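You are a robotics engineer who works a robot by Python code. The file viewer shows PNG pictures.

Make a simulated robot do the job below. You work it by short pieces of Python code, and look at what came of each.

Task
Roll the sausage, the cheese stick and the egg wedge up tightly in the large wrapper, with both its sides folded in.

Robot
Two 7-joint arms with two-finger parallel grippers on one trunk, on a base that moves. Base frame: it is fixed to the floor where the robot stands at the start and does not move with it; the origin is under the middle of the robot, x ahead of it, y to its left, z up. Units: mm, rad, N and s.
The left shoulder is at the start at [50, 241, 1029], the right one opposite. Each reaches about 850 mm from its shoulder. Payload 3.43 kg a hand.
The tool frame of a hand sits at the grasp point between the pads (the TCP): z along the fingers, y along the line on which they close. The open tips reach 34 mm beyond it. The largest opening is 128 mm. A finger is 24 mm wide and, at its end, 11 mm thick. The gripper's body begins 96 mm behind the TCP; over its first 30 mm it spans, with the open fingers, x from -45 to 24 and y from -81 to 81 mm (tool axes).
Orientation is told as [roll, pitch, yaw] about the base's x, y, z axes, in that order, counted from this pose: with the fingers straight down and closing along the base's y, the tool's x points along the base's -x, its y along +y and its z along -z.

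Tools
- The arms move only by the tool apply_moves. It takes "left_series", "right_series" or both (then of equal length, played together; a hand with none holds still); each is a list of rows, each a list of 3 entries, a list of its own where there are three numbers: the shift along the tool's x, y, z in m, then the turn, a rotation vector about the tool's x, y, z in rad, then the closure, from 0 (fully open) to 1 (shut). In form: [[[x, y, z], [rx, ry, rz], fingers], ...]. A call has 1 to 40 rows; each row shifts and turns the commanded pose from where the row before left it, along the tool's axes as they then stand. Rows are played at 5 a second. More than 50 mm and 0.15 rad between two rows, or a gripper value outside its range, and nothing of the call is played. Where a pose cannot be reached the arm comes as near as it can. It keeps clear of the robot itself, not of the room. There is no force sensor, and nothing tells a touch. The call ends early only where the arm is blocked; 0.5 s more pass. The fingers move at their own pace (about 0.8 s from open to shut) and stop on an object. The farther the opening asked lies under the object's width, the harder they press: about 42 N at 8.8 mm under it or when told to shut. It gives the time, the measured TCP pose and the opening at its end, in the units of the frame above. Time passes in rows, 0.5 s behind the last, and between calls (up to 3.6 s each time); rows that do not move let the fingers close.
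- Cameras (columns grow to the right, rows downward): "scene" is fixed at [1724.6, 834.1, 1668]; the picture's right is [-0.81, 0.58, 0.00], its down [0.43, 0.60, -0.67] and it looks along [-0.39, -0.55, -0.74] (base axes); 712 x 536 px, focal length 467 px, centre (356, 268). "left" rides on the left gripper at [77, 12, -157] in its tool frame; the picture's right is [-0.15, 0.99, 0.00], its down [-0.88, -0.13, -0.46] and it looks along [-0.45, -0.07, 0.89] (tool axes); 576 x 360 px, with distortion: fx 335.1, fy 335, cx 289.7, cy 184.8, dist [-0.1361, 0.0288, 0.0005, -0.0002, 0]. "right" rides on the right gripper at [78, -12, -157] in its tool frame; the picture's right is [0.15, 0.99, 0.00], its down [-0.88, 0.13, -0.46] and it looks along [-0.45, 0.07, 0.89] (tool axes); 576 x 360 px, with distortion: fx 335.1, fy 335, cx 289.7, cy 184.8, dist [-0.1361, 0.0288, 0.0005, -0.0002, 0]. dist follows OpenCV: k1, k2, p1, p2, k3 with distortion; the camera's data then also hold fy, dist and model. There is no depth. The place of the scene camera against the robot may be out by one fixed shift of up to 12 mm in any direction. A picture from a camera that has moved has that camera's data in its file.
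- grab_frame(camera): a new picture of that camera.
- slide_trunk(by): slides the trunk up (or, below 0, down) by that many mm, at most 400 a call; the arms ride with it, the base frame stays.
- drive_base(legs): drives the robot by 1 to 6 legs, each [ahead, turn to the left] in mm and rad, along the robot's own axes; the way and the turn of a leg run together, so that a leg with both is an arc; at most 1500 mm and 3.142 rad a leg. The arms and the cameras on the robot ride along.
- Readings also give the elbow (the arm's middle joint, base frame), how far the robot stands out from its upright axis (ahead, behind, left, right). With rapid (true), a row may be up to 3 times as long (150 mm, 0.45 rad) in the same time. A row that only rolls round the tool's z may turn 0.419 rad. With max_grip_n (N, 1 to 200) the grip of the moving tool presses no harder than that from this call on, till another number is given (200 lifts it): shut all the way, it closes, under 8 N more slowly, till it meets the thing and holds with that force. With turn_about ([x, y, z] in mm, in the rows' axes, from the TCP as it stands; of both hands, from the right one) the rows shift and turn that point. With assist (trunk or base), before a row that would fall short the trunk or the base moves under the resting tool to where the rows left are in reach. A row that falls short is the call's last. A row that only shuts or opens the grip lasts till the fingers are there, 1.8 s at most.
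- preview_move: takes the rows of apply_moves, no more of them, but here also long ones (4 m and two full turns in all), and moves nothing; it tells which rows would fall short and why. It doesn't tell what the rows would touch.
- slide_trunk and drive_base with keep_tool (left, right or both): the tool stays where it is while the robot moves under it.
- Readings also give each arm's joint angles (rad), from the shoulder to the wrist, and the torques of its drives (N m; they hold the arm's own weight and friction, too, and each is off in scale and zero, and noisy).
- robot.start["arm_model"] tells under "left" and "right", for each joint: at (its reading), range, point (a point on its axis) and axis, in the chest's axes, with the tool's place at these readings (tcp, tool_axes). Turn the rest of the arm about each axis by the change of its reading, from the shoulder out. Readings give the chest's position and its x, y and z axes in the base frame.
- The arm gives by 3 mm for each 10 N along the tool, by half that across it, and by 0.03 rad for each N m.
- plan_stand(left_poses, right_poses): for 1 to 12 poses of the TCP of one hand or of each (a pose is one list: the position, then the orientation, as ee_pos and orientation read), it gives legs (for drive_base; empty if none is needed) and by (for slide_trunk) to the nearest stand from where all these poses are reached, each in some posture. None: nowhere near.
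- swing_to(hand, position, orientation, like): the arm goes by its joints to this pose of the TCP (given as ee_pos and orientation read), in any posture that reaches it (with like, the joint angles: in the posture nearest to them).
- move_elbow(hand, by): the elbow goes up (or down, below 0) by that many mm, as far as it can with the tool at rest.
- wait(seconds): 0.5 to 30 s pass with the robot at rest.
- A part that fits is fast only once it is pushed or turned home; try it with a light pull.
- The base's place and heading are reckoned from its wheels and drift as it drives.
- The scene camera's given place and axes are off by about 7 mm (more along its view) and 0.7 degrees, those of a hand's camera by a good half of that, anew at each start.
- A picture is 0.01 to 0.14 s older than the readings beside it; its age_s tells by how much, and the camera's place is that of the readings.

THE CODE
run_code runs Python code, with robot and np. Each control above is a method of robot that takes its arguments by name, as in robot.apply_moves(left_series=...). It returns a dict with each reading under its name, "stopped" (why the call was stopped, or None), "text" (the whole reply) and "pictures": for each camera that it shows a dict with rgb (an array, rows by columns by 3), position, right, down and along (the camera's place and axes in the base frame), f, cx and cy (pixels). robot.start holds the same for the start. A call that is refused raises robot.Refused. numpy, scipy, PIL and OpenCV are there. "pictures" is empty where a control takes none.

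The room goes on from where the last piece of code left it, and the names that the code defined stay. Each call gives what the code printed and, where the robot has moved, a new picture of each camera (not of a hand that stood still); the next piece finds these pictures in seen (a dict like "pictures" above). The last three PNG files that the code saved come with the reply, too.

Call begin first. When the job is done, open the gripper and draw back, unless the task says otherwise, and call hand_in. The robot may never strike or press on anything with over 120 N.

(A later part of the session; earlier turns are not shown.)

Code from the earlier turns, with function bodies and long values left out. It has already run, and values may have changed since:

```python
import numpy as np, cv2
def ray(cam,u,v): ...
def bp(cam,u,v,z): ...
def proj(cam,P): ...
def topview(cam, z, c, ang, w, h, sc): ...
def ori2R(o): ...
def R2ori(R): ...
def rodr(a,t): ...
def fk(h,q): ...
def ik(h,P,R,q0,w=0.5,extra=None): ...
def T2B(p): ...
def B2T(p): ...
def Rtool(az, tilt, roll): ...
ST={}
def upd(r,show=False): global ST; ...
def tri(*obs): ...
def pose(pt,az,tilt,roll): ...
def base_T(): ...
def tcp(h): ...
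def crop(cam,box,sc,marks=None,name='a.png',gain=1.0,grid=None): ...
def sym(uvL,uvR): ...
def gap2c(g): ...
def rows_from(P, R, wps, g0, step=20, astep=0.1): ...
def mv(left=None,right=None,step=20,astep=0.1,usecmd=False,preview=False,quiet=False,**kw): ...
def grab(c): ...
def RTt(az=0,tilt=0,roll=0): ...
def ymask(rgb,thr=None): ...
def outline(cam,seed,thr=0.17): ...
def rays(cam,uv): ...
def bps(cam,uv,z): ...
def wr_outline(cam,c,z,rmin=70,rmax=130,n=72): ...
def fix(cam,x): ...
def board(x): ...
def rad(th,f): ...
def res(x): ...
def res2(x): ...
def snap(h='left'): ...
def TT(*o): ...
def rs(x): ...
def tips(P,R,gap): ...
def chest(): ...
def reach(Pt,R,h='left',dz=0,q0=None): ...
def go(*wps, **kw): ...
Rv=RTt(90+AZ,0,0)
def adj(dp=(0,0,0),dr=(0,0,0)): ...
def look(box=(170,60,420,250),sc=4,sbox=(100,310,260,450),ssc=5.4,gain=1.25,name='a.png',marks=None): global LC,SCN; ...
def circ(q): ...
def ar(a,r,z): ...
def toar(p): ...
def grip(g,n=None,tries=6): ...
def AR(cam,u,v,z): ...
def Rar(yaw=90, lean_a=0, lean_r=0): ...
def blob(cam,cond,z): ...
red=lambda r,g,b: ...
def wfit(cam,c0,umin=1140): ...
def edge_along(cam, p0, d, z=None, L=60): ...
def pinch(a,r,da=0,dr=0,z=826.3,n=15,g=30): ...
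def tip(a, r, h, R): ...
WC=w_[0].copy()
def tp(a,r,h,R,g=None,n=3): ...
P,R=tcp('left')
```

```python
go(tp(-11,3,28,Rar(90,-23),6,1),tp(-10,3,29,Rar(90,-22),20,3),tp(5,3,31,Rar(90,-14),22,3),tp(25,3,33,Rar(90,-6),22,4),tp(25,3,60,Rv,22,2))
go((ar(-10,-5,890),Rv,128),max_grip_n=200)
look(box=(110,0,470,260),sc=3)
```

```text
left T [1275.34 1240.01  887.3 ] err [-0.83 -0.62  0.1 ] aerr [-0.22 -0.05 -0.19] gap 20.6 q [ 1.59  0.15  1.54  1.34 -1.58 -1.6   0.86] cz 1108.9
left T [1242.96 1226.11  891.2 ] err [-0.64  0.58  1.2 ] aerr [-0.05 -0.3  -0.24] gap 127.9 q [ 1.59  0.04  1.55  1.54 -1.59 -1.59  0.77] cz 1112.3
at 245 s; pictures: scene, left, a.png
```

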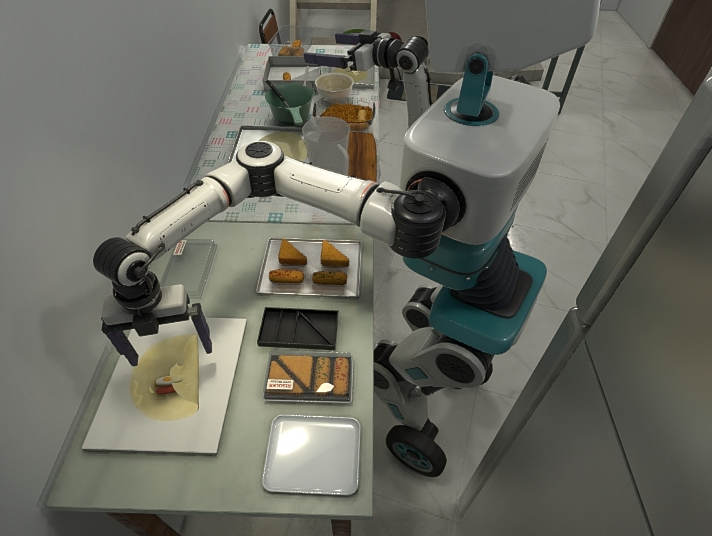

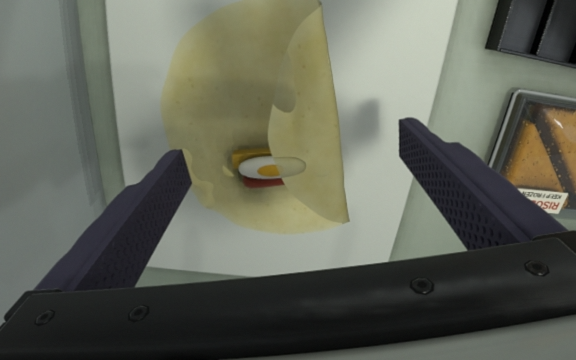

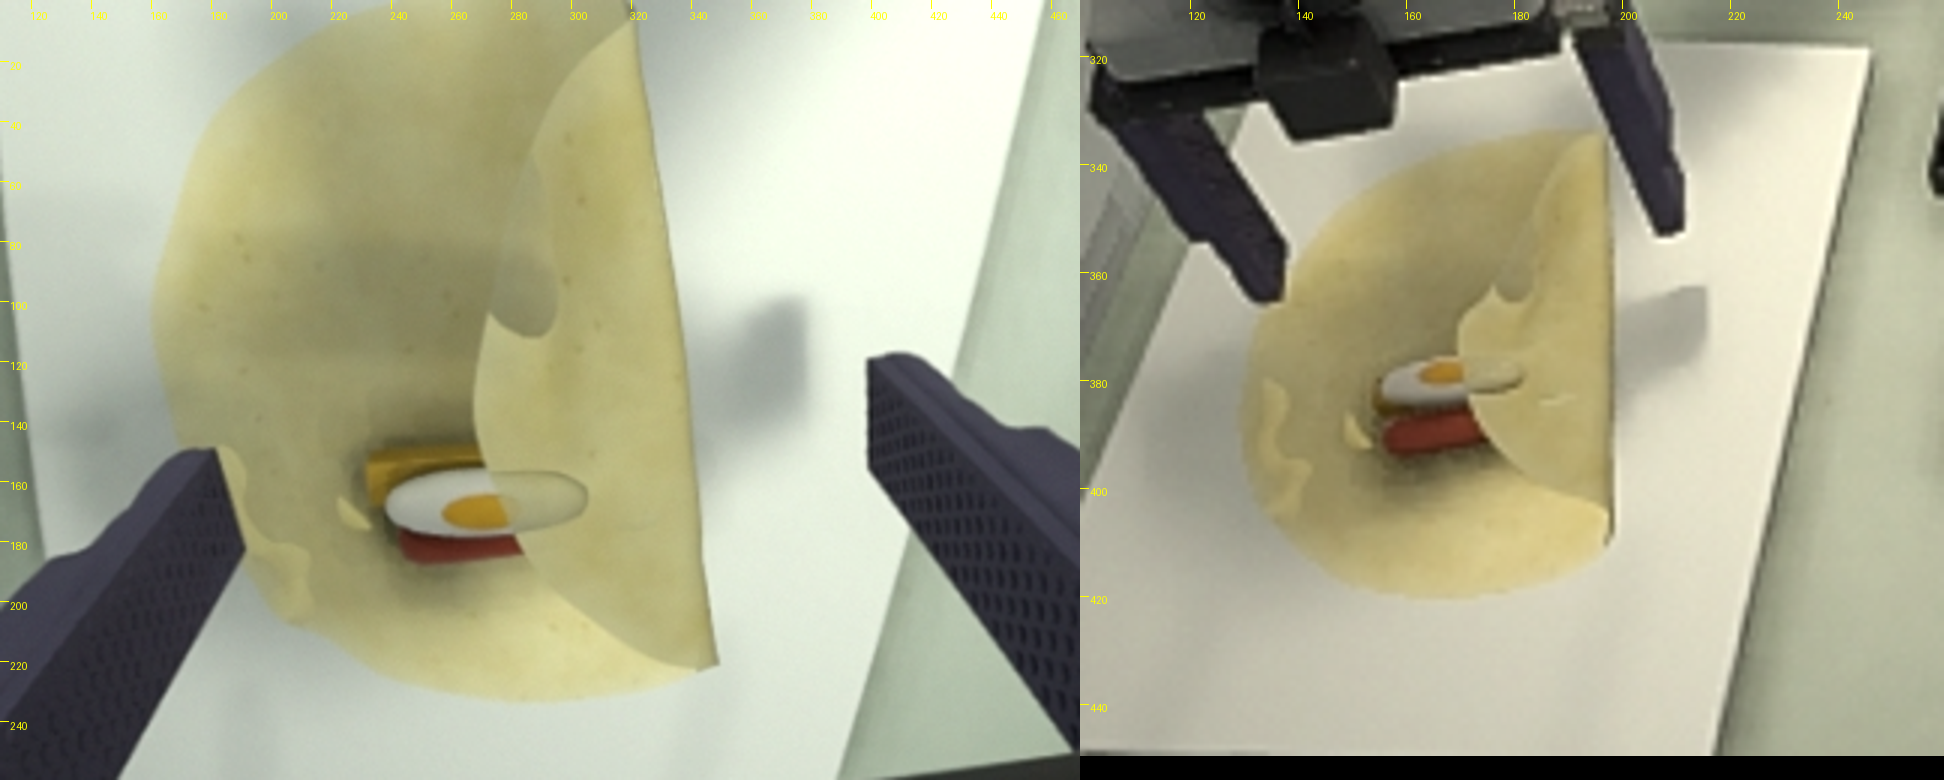

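```python
V1=LC
go((ar(-5,-20,865),Rar(90,0,35),128))
look(box=(150,0,430,200),sc=4,sbox=(120,320,220,430),ssc=7)
```

```text
left T [1251.89 1212.68  866.4 ] err [0.28 0.78 1.4 ] aerr [ 0.06  0.01 -0.19] gap 127.9 q [ 1.29 -0.18  1.35  1.37 -1.84 -1.46  1.21] cz 1112.4
at 247 s; pictures: scene, left, a.png
```

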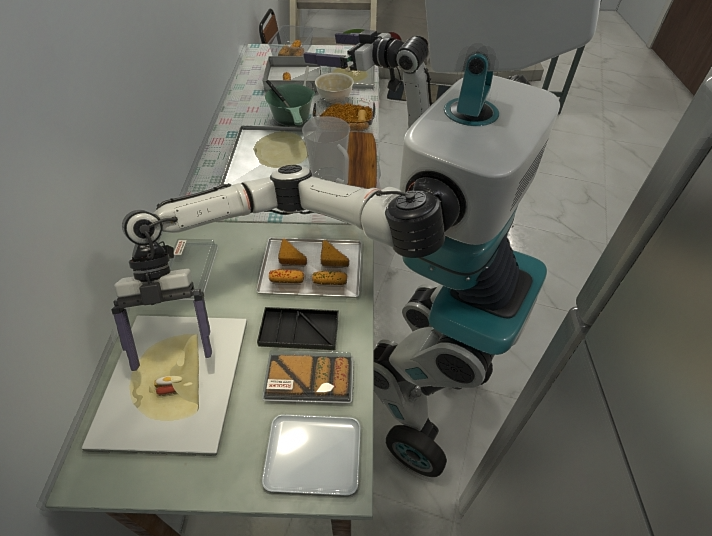

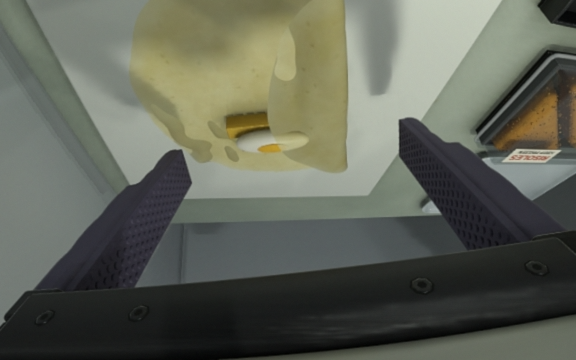

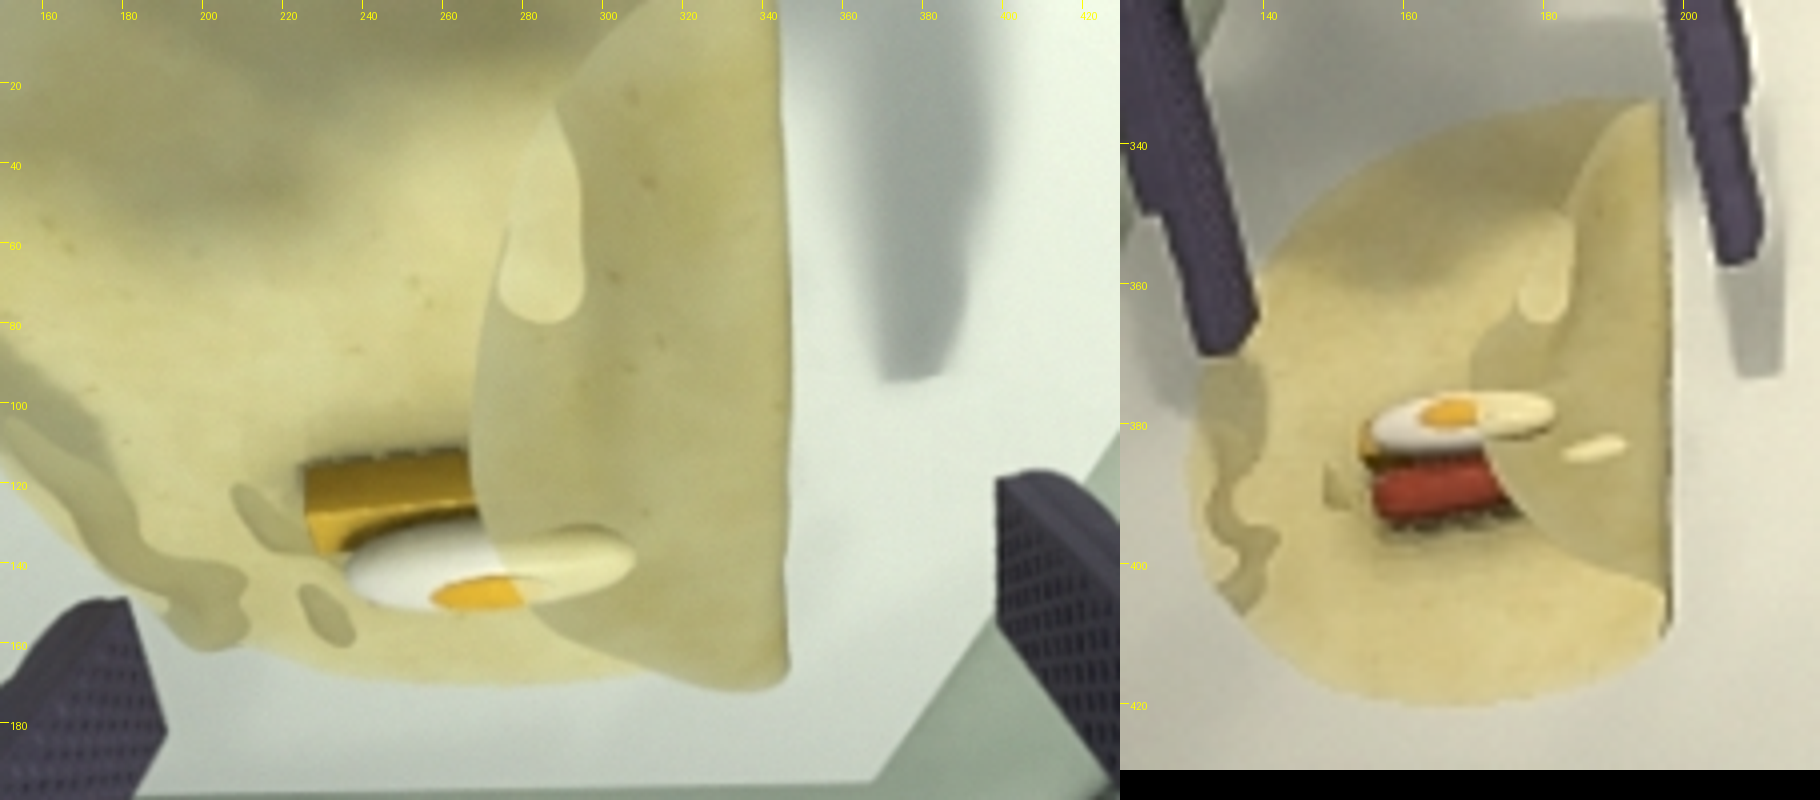

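```python
print('fold',[AR(V1,*uv,800) for uv in((321,10),(334,100),(341,160),(348,220))])
print('cheese end',AR(V1,232,155,805.8),AR(V1,234,168,805.8),'cheese front',AR(V1,270,153,805.8),'saus end',AR(V1,243,178,803),'egg',AR(V1,238,169,812),AR(V1,305,165,812))
print('flap edge',AR(V1,267,135,803),AR(V1,281,170,818))
go((ar(60,-15,880),Rar(90,10,0),30))
look(box=(130,0,460,260),sc=3)
for r_ in(-20,-10,0,10,20,30): print(edge_along(LC,(65,r_),(1,0),L=40))
```

```text
fold [array([-39.32, -79.2 , 800.  ]), array([-41.83, -17.18, 800.  ]), array([-42.98,  31.02, 800.  ]), array([-44.76,  88.14, 800.  ])]
cheese end [ 39.87  12.38 805.8 ] [ 40.72  23.32 805.8 ] cheese front [ 10.69  15.03 805.8 ] saus end [ 36.17  34.14 803.  ] egg [ 36.29  21.98 812.  ] [-14.56  26.   812.  ]
flap edge [ 10.81   1.42 803.  ] [  3.39  24.83 818.  ]
left T [1313.63 1231.4   881.2 ] err [-0.52  1.1   1.2 ] aerr [-0.2   0.11 -0.19] gap 30.4 q [ 1.58  0.1   1.56  1.38 -1.46 -1.45  0.87] cz 1107.4
(array([ 91., -20.]), 0.16)
(array([ 91.25, -10.  ]), 0.15)
(array([92.,  0.]), 0.17)
(array([92., 10.]), 0.16)
(array([90.25, 20.  ]), 0.17)
(array([87.75, 30.  ]), 0.17)
at 249 s; pictures: scene, left, a.png
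```

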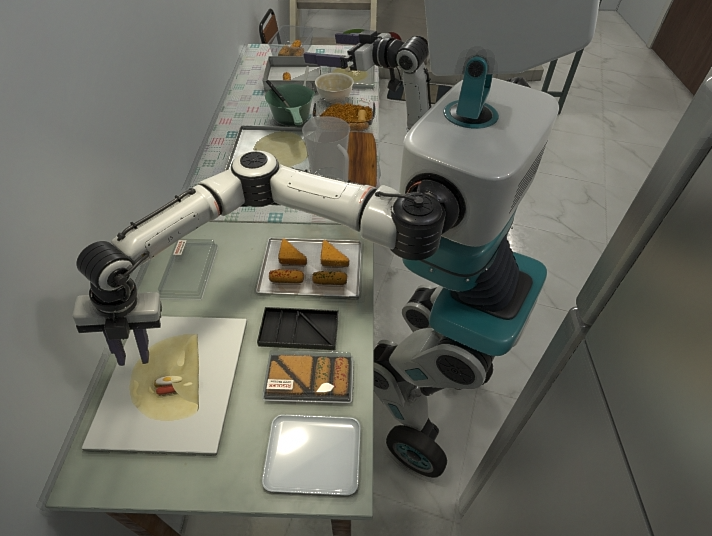

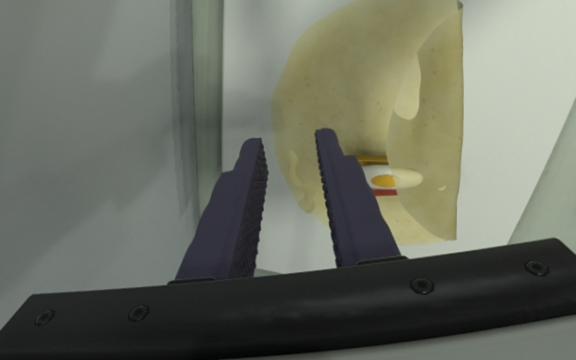

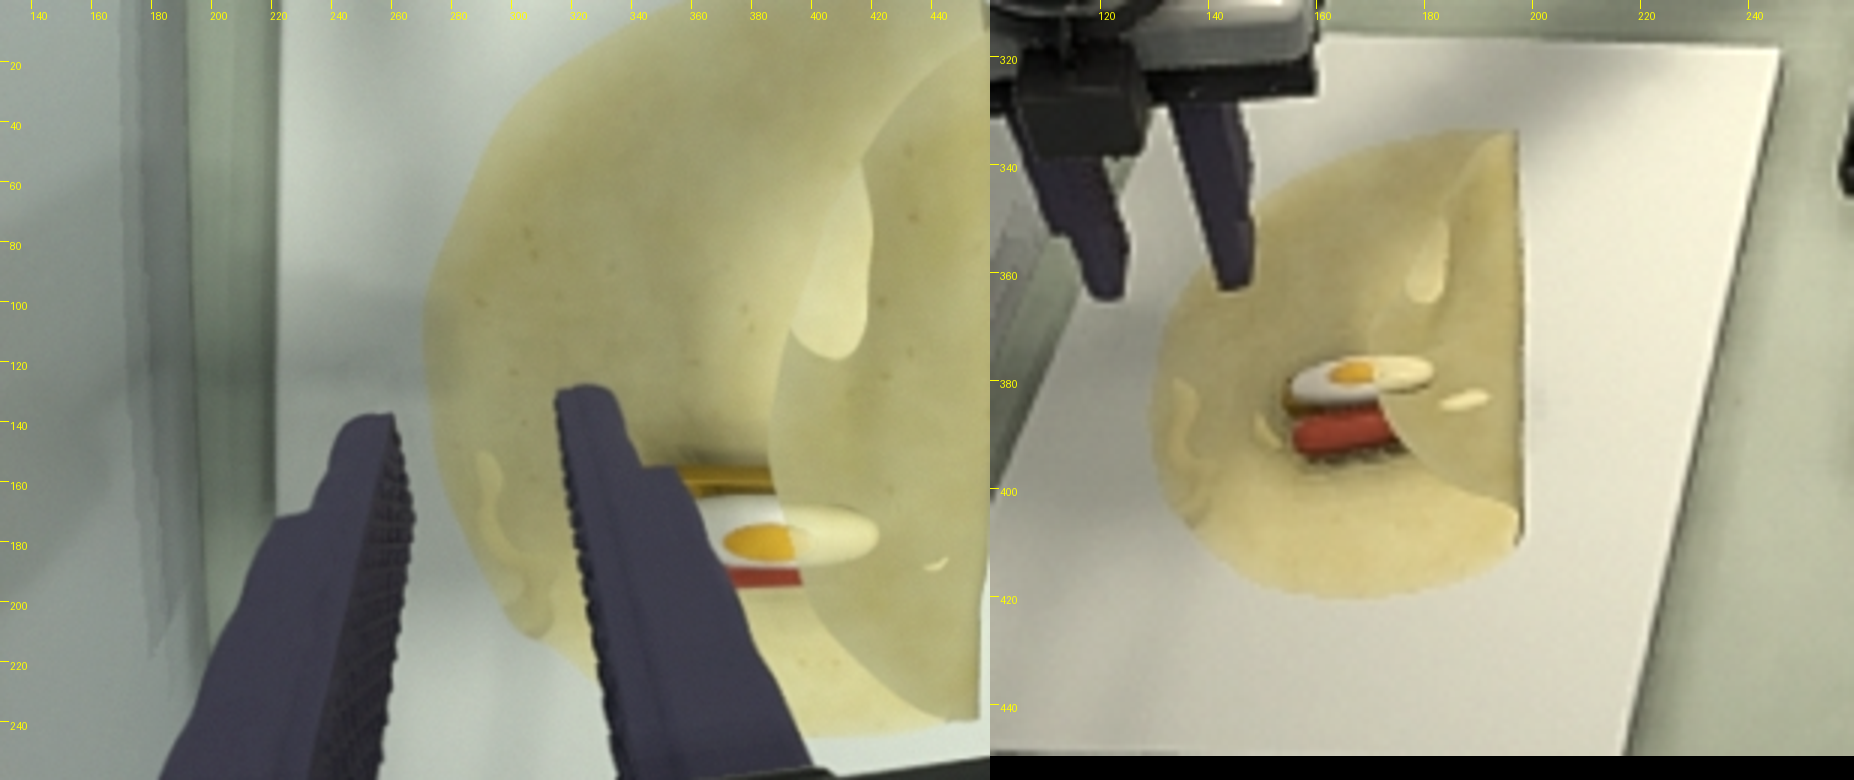

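```python
Rl=Rar(90,10,0)
grip(1)
go(tp(60,25,30,Rl),tp(60,25,4.5,Rl),tp(53,25,4.5,Rl),tp(47,25,4.5,Rl,None,4),tp(42.5,25,4.5,Rl,None,4),tp(48,25,6,Rl,None,2),tp(52,25,40,Rl))
go((ar(0,-5,890),Rv,128))
look(box=(110,0,470,260),sc=3)
```

```text
gap 0.0
left T [1291.21 1267.74  867.4 ] err [-1.03  1.2   0.72] aerr [-0.03 -0.15 -0.24] gap 0.0 q [ 1.56  0.14  1.59  1.45 -1.44 -1.43  0.75] cz 1107.5
left T [1252.42 1228.53  892.1 ] err [-0.96  0.92  2.1 ] aerr [-0.03 -0.12 -0.13] gap 128.2 q [ 1.59  0.06  1.54  1.48 -1.59 -1.6   0.81] cz 1107.5
at 255 s; pictures: scene, left, a.png
```

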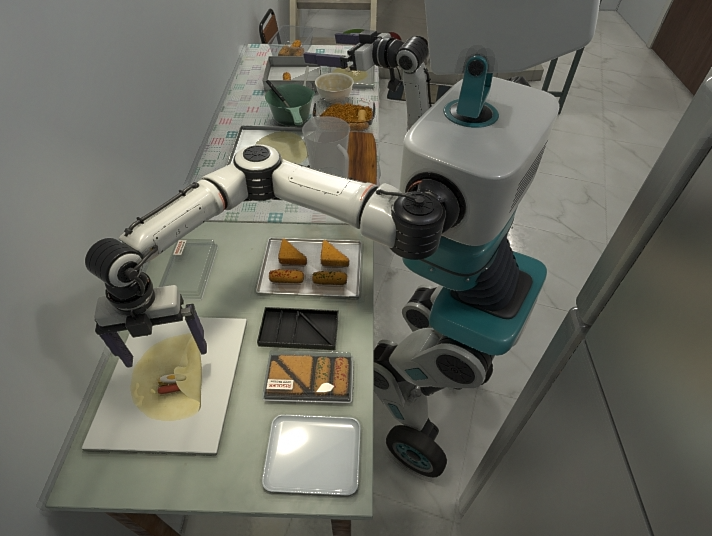

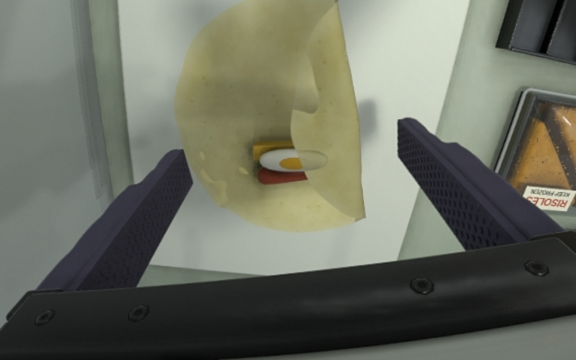

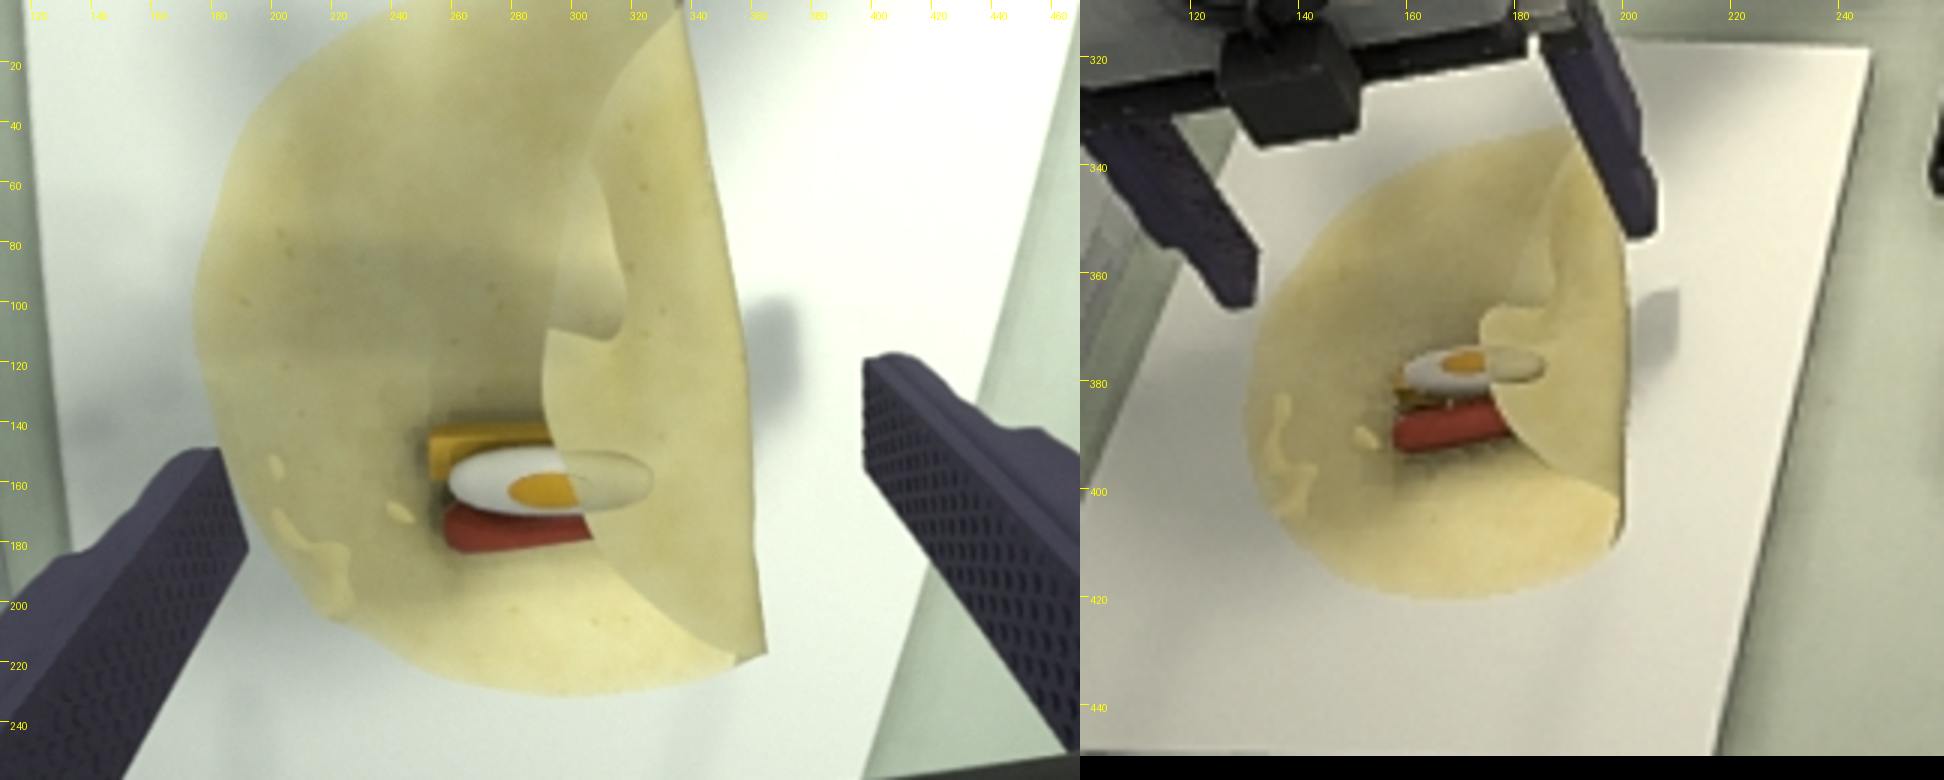

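```python
V2=LC
print('fold',[AR(V2,*uv,800) for uv in((338,10),(356,100),(360,160),(365,216))])
print('cheese end',AR(V2,252,146,805.8),AR(V2,254,159,805.8),'saus end',AR(V2,257,174,803),'egg',AR(V2,259,160,812),AR(V2,327,160,812))
for r_ in(-20,-10,0,10): print(edge_along(V2,(65,r_),(1,0),L=35))
grip(30)
go((ar(66,2,850),Rv,30))
P,R=tcp('left')
M=[P+R@[x,y,z] for x in(-24,) for y in(-81,-70,70,81) for z in(-96,-126)]+[T2B([1415,v,z]) for v in (1250,1280) for z in (946,976)]
look(box=(170,40,420,230),sbox=(50,270,190,410),ssc=5.5,marks=M)
for r_ in(-10,0,10): print(edge_along(LC,(84,r_),(1,0),L=20))
```

```text
fold [array([-42.48, -78.82, 800.  ]), array([-49.92, -16.26, 800.  ]), array([-50.16,  31.83, 800.  ]), array([-52.  ,  84.89, 800.  ])]
cheese end [ 30.91   6.34 805.8 ] [ 31.42  17.   805.8 ] saus end [ 32.01  31.13 803.  ] egg [ 26.75  15.86 812.  ] [-23.6   23.01 812.  ]
(array([ 87.75, -20.  ]), 0.16)
(array([ 88., -10.]), 0.15)
(array([88.5,  0. ]), 0.16)
(array([89.75, 10.  ]), 0.28)
gap 30.2
left T [1316.56 1247.06  852.8 ] err [ 0.08 -1.12  2.8 ] aerr [ 0.02 -0.11 -0.24] gap 30.2 q [ 1.52  0.27  1.58  1.09 -1.53 -1.55  1.  ] cz 1107.5
(array([ 89.5, -10. ]), 0.16)
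(array([86.,  0.]), 0.35)
(array([85.5, 10. ]), 0.28)
at 258 s; pictures: scene, left, a.png
```

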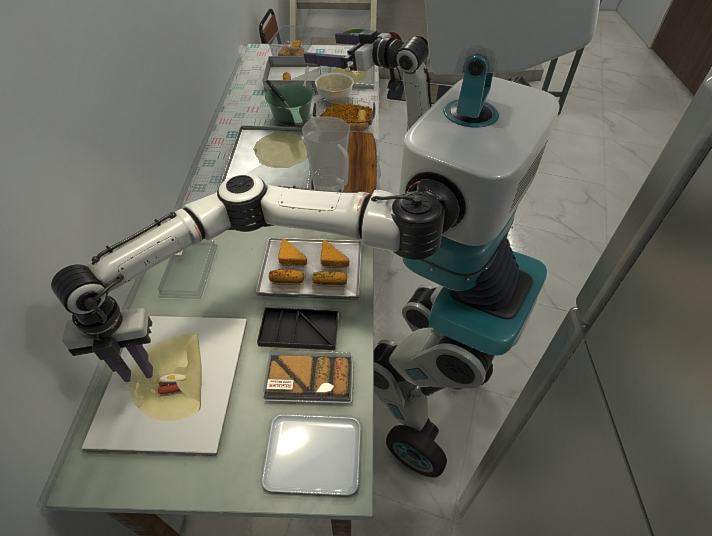

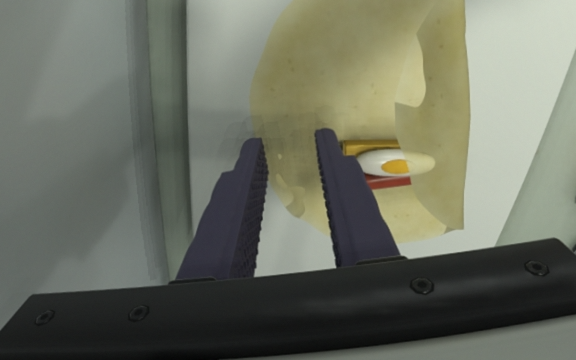

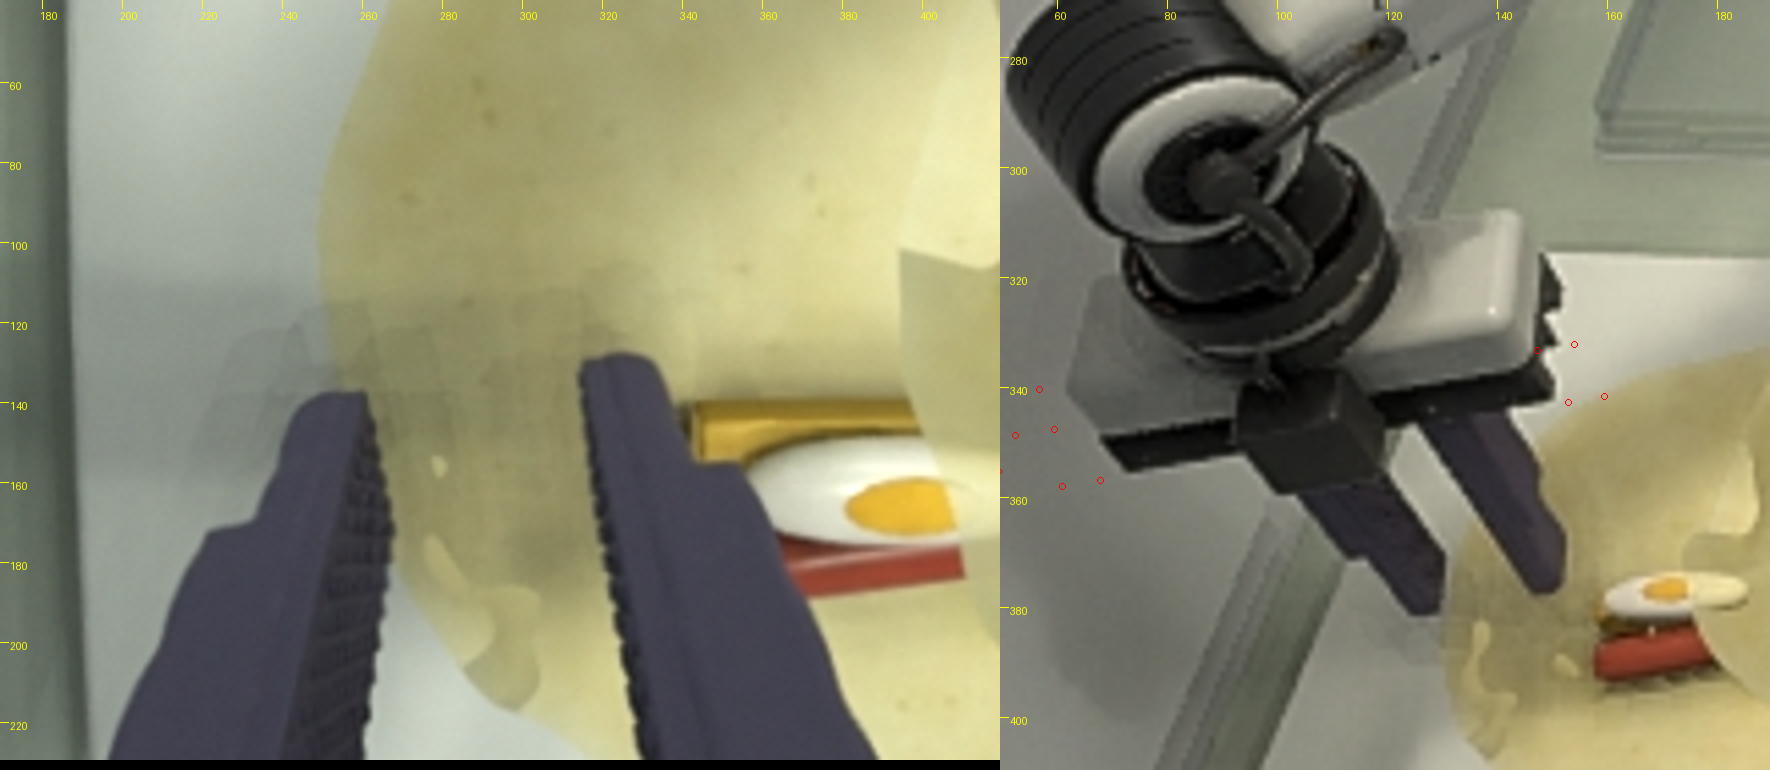

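```python
go((ar(77.3,2,840),));go((ar(77.3,2,833),))
pinch(77.3,2,da=-7,z=826.0)
look(box=(200,20,480,240),sc=3.4)
```

```text
left T [1325.98 1251.69  841.1 ] err [-1.56  1.16  1.1 ] aerr [ 0.02 -0.11 -0.13] gap 30.2 q [ 1.5   0.31  1.59  1.   -1.52 -1.53  1.04] cz 1107.5
left T [1327.61 1249.04  833.3 ] err [ 0.07 -1.49  0.3 ] aerr [ 0.05 -0.22 -0.24] gap 30.2 q [ 1.49  0.3   1.6   1.   -1.51 -1.52  1.04] cz 1107.5
left T [1319.09 1249.35  833.6 ] err [-1.6   0.28  0.6 ] aerr [-0.01 -0.24 -0.19] gap 1.9 q [ 1.49  0.28  1.61  1.05 -1.51 -1.51  1.01] cz 1112.3
at 265 s; pictures: scene, left, a.png
```

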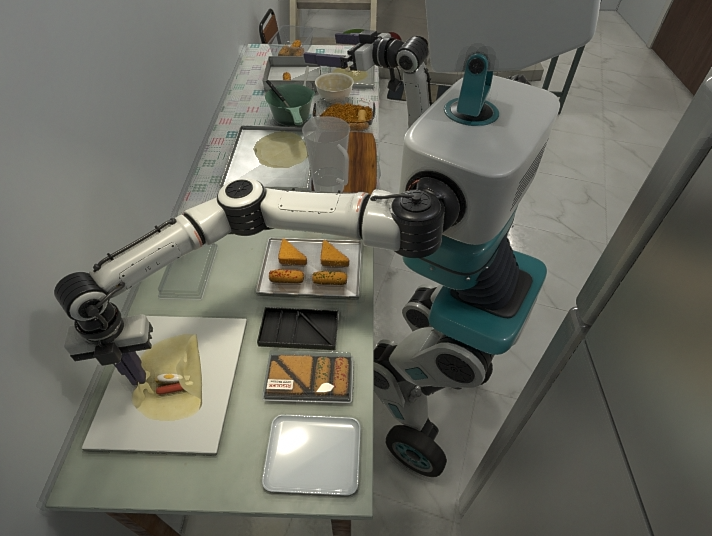

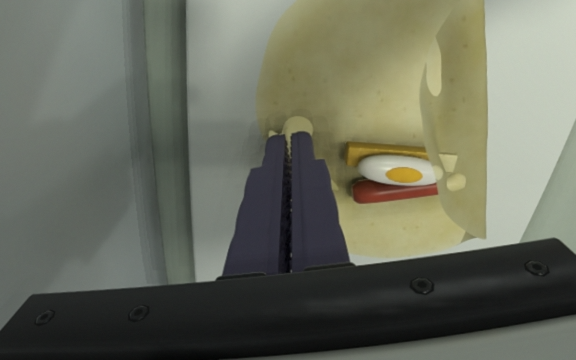

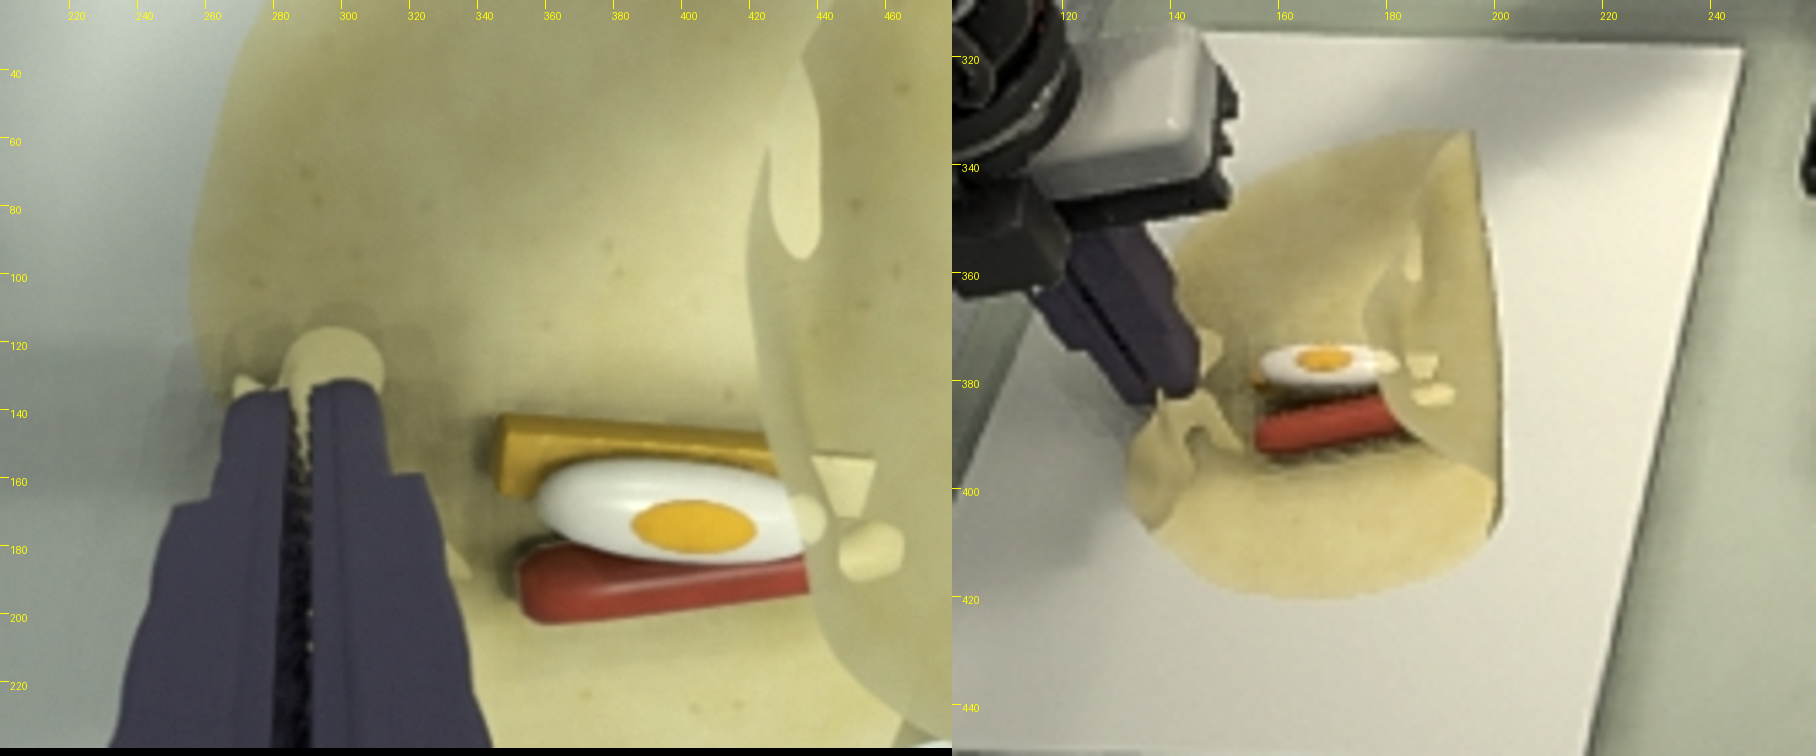

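```python
go(tp(65,2,17,Rar(90,3)),tp(57,2,27,Rar(90,9)),tp(45,2,34,Rar(90,18)))
look(box=(200,20,480,240),sc=3.4)
```

```text
left T [1285.82 1240.43  860.1 ] err [ 0.15 -1.2   0.56] aerr [ 0.05  0.02 -0.36] gap 1.9 q [ 1.56 -0.01  1.63  1.67 -1.3  -1.31  0.65] cz 1109.1
at 267 s; pictures: scene, left, a.png
```

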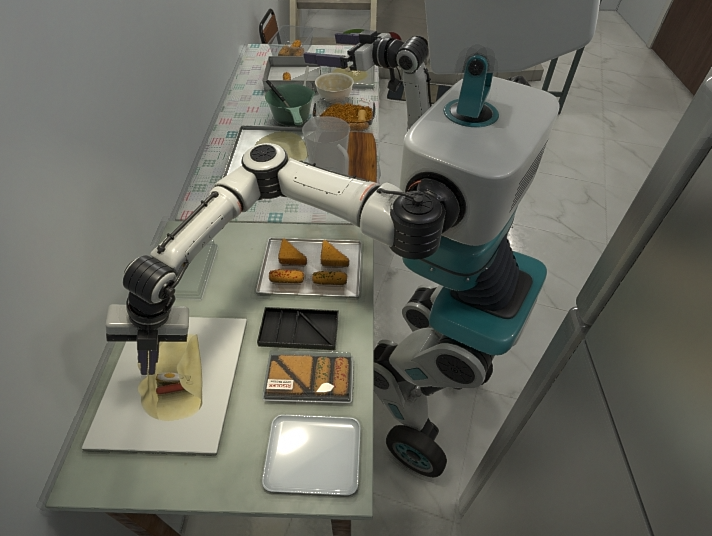

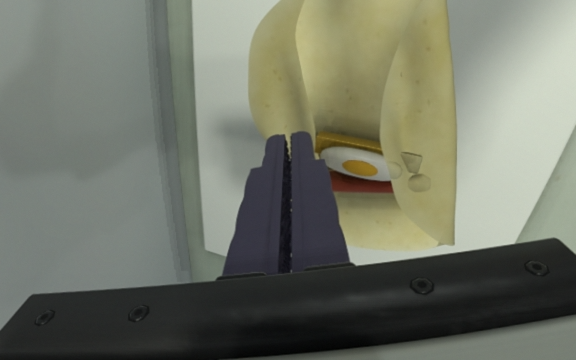

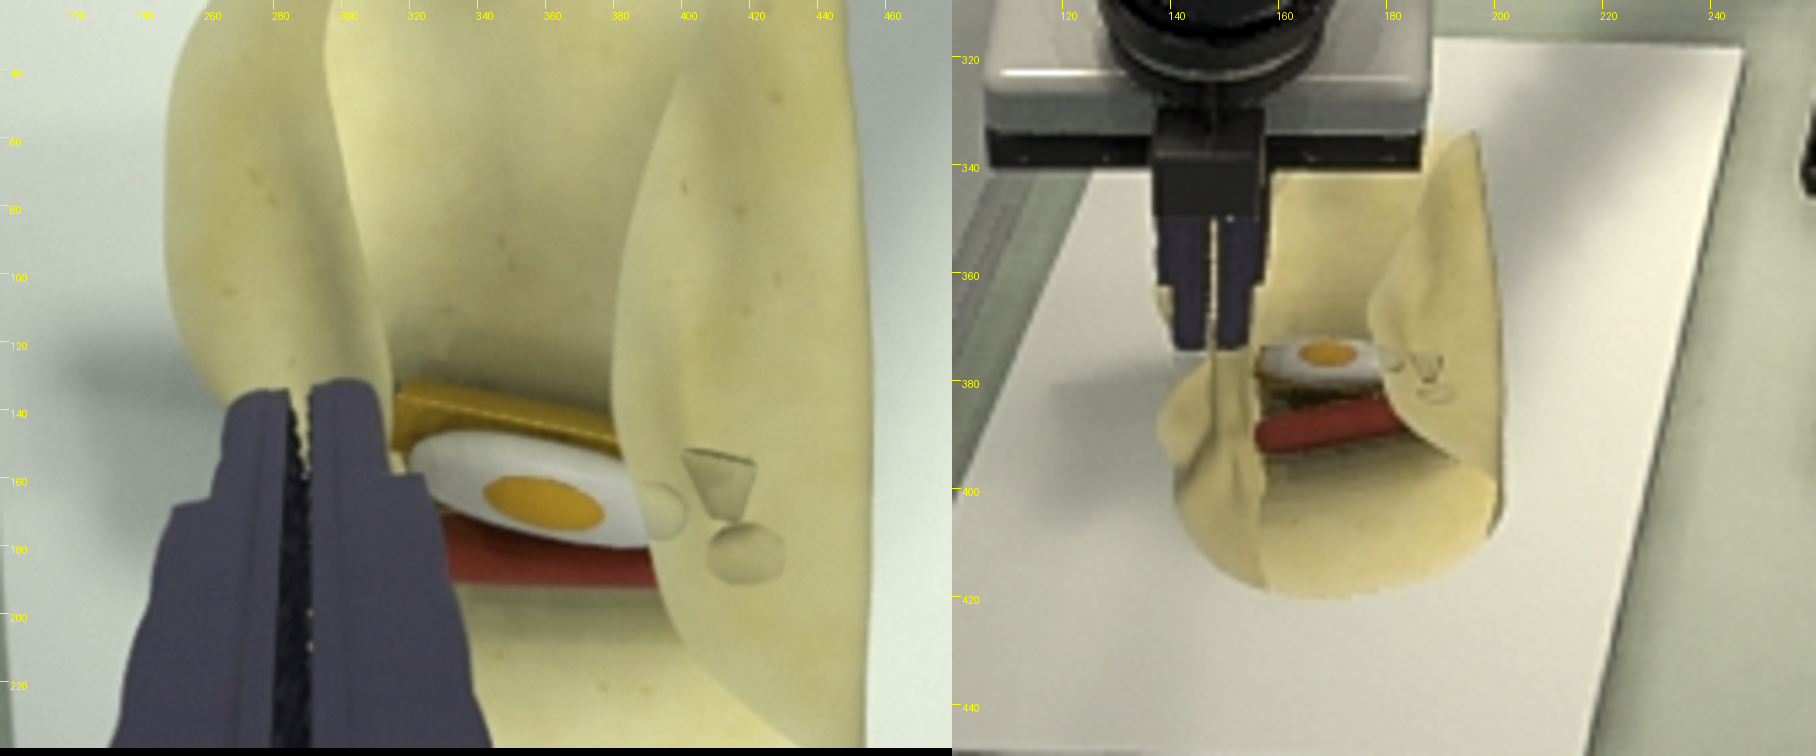

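```python
go(tp(33,2,36,Rar(90,28)),tp(21,2,34,Rar(90,38)),tp(11,2,30,Rar(90,48)))
look(box=(180,20,460,240),sc=3.4)
print(B2T(ST['left_elbow']))
```

```text
left T [1236.95 1230.22  847.9 ] err [-1.02 -1.27  1.95] aerr [ 0.08 -0.11 -0.3 ] gap 1.9 q [ 1.39 -0.29  1.82  2.23 -0.41 -1.22  0.15] cz 1109.2
[1000.57  906.8  1052.4 ]
at 270 s; pictures: scene, left, a.png
```

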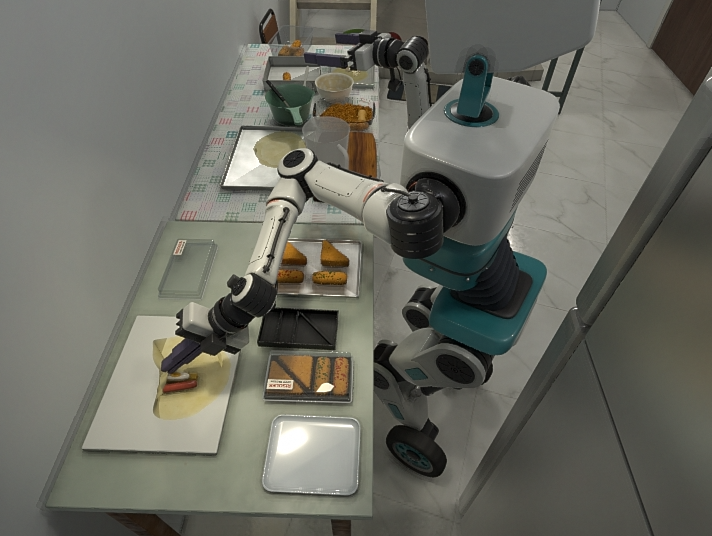

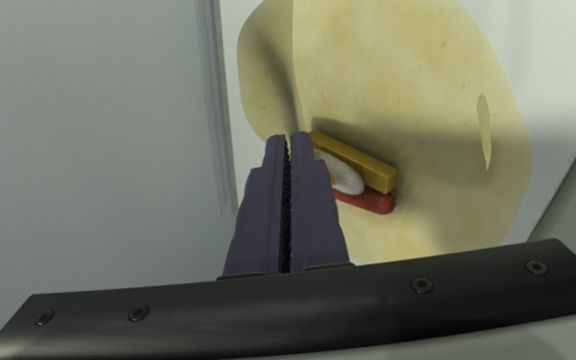

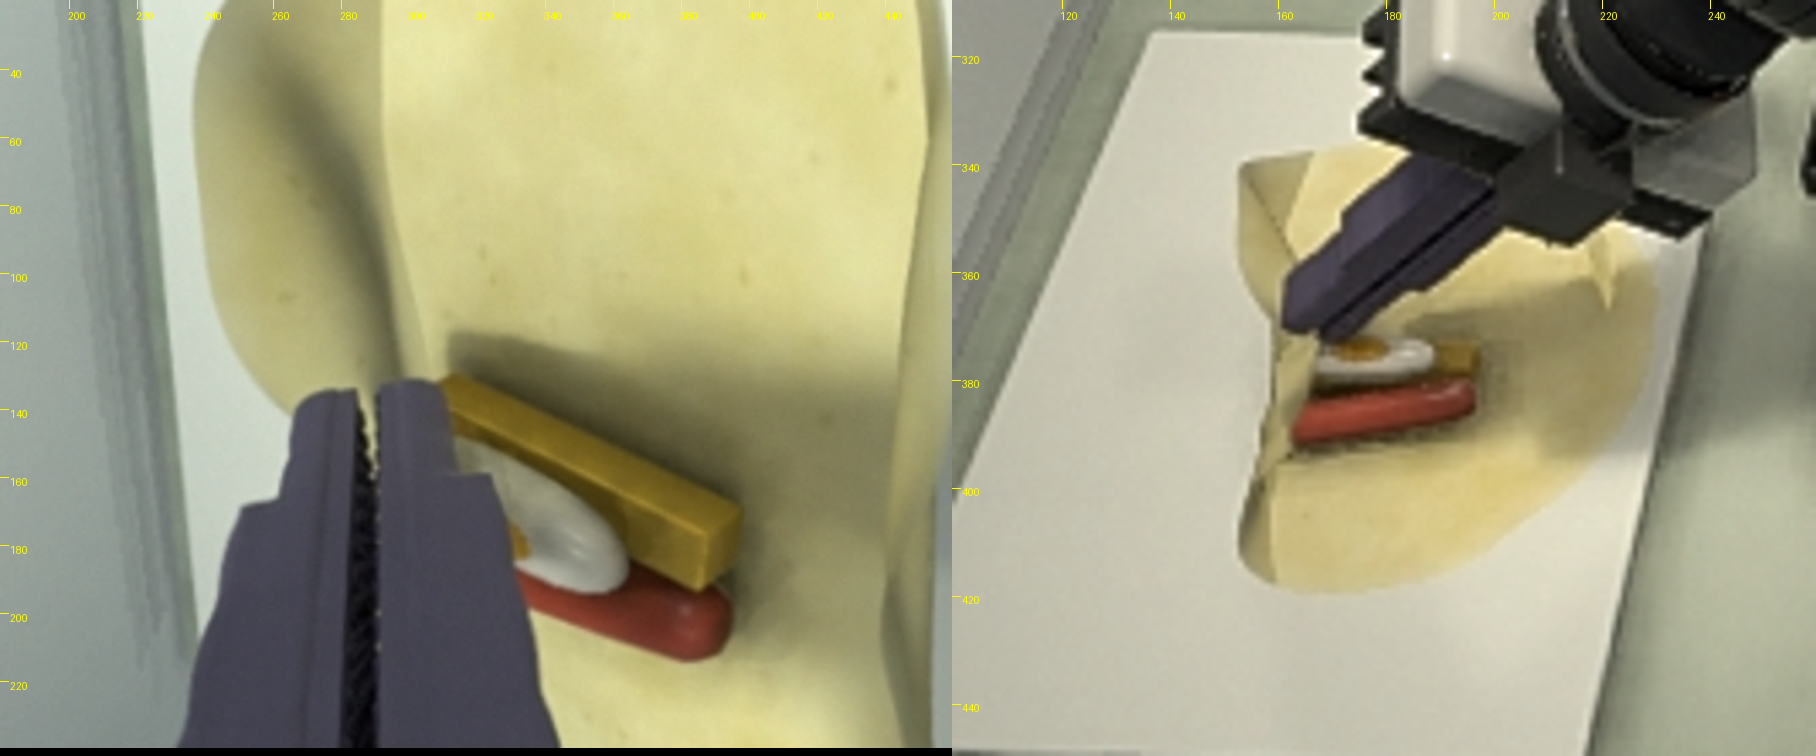

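```python
go(tp(25,2,34,Rar(90,36)),tp(42,2,31,Rar(90,24)),tp(56,2,21,Rar(90,14)),tp(66,2,8,Rar(90,8)),tp(68,2,6,Rar(90,8),6,1),tp(68,2,6,Rar(90,8),26,4),tp(62,2,45,Rar(90,8),26,3))
go((ar(-5,-5,890),Rv,128),max_grip_n=200)
look(box=(110,0,470,260),sc=3)
w_=wfit(LC,WC);print(w_,toar(np.append(w_[0],0)),blob(LC,red,802.5))
```

```text
left T [1306.89 1245.25  874.4 ] err [-1.05 -1.12  2.53] aerr [ 0.2  -0.39 -0.19] gap 26.2 q [ 1.59  0.13  1.6   1.36 -1.5  -1.43  0.84] cz 1109.1
left T [1247.06 1225.84  891.3 ] err [-1.43 -0.73  1.3 ] aerr [-0.02 -0.47 -0.18] gap 127.8 q [ 1.62  0.04  1.58  1.51 -1.62 -1.56  0.79] cz 1113.7
(array([1245.67, 1230.24]), 55, np.float64(1.6267681223556023)) [-7.   -0.82  0.  ] (array([-5.94, 28.38]), np.float64(-0.5038839136528933), np.float64(70.2263743116348), np.float64(15.15296968278787))
at 277 s; pictures: scene, left, a.png
```

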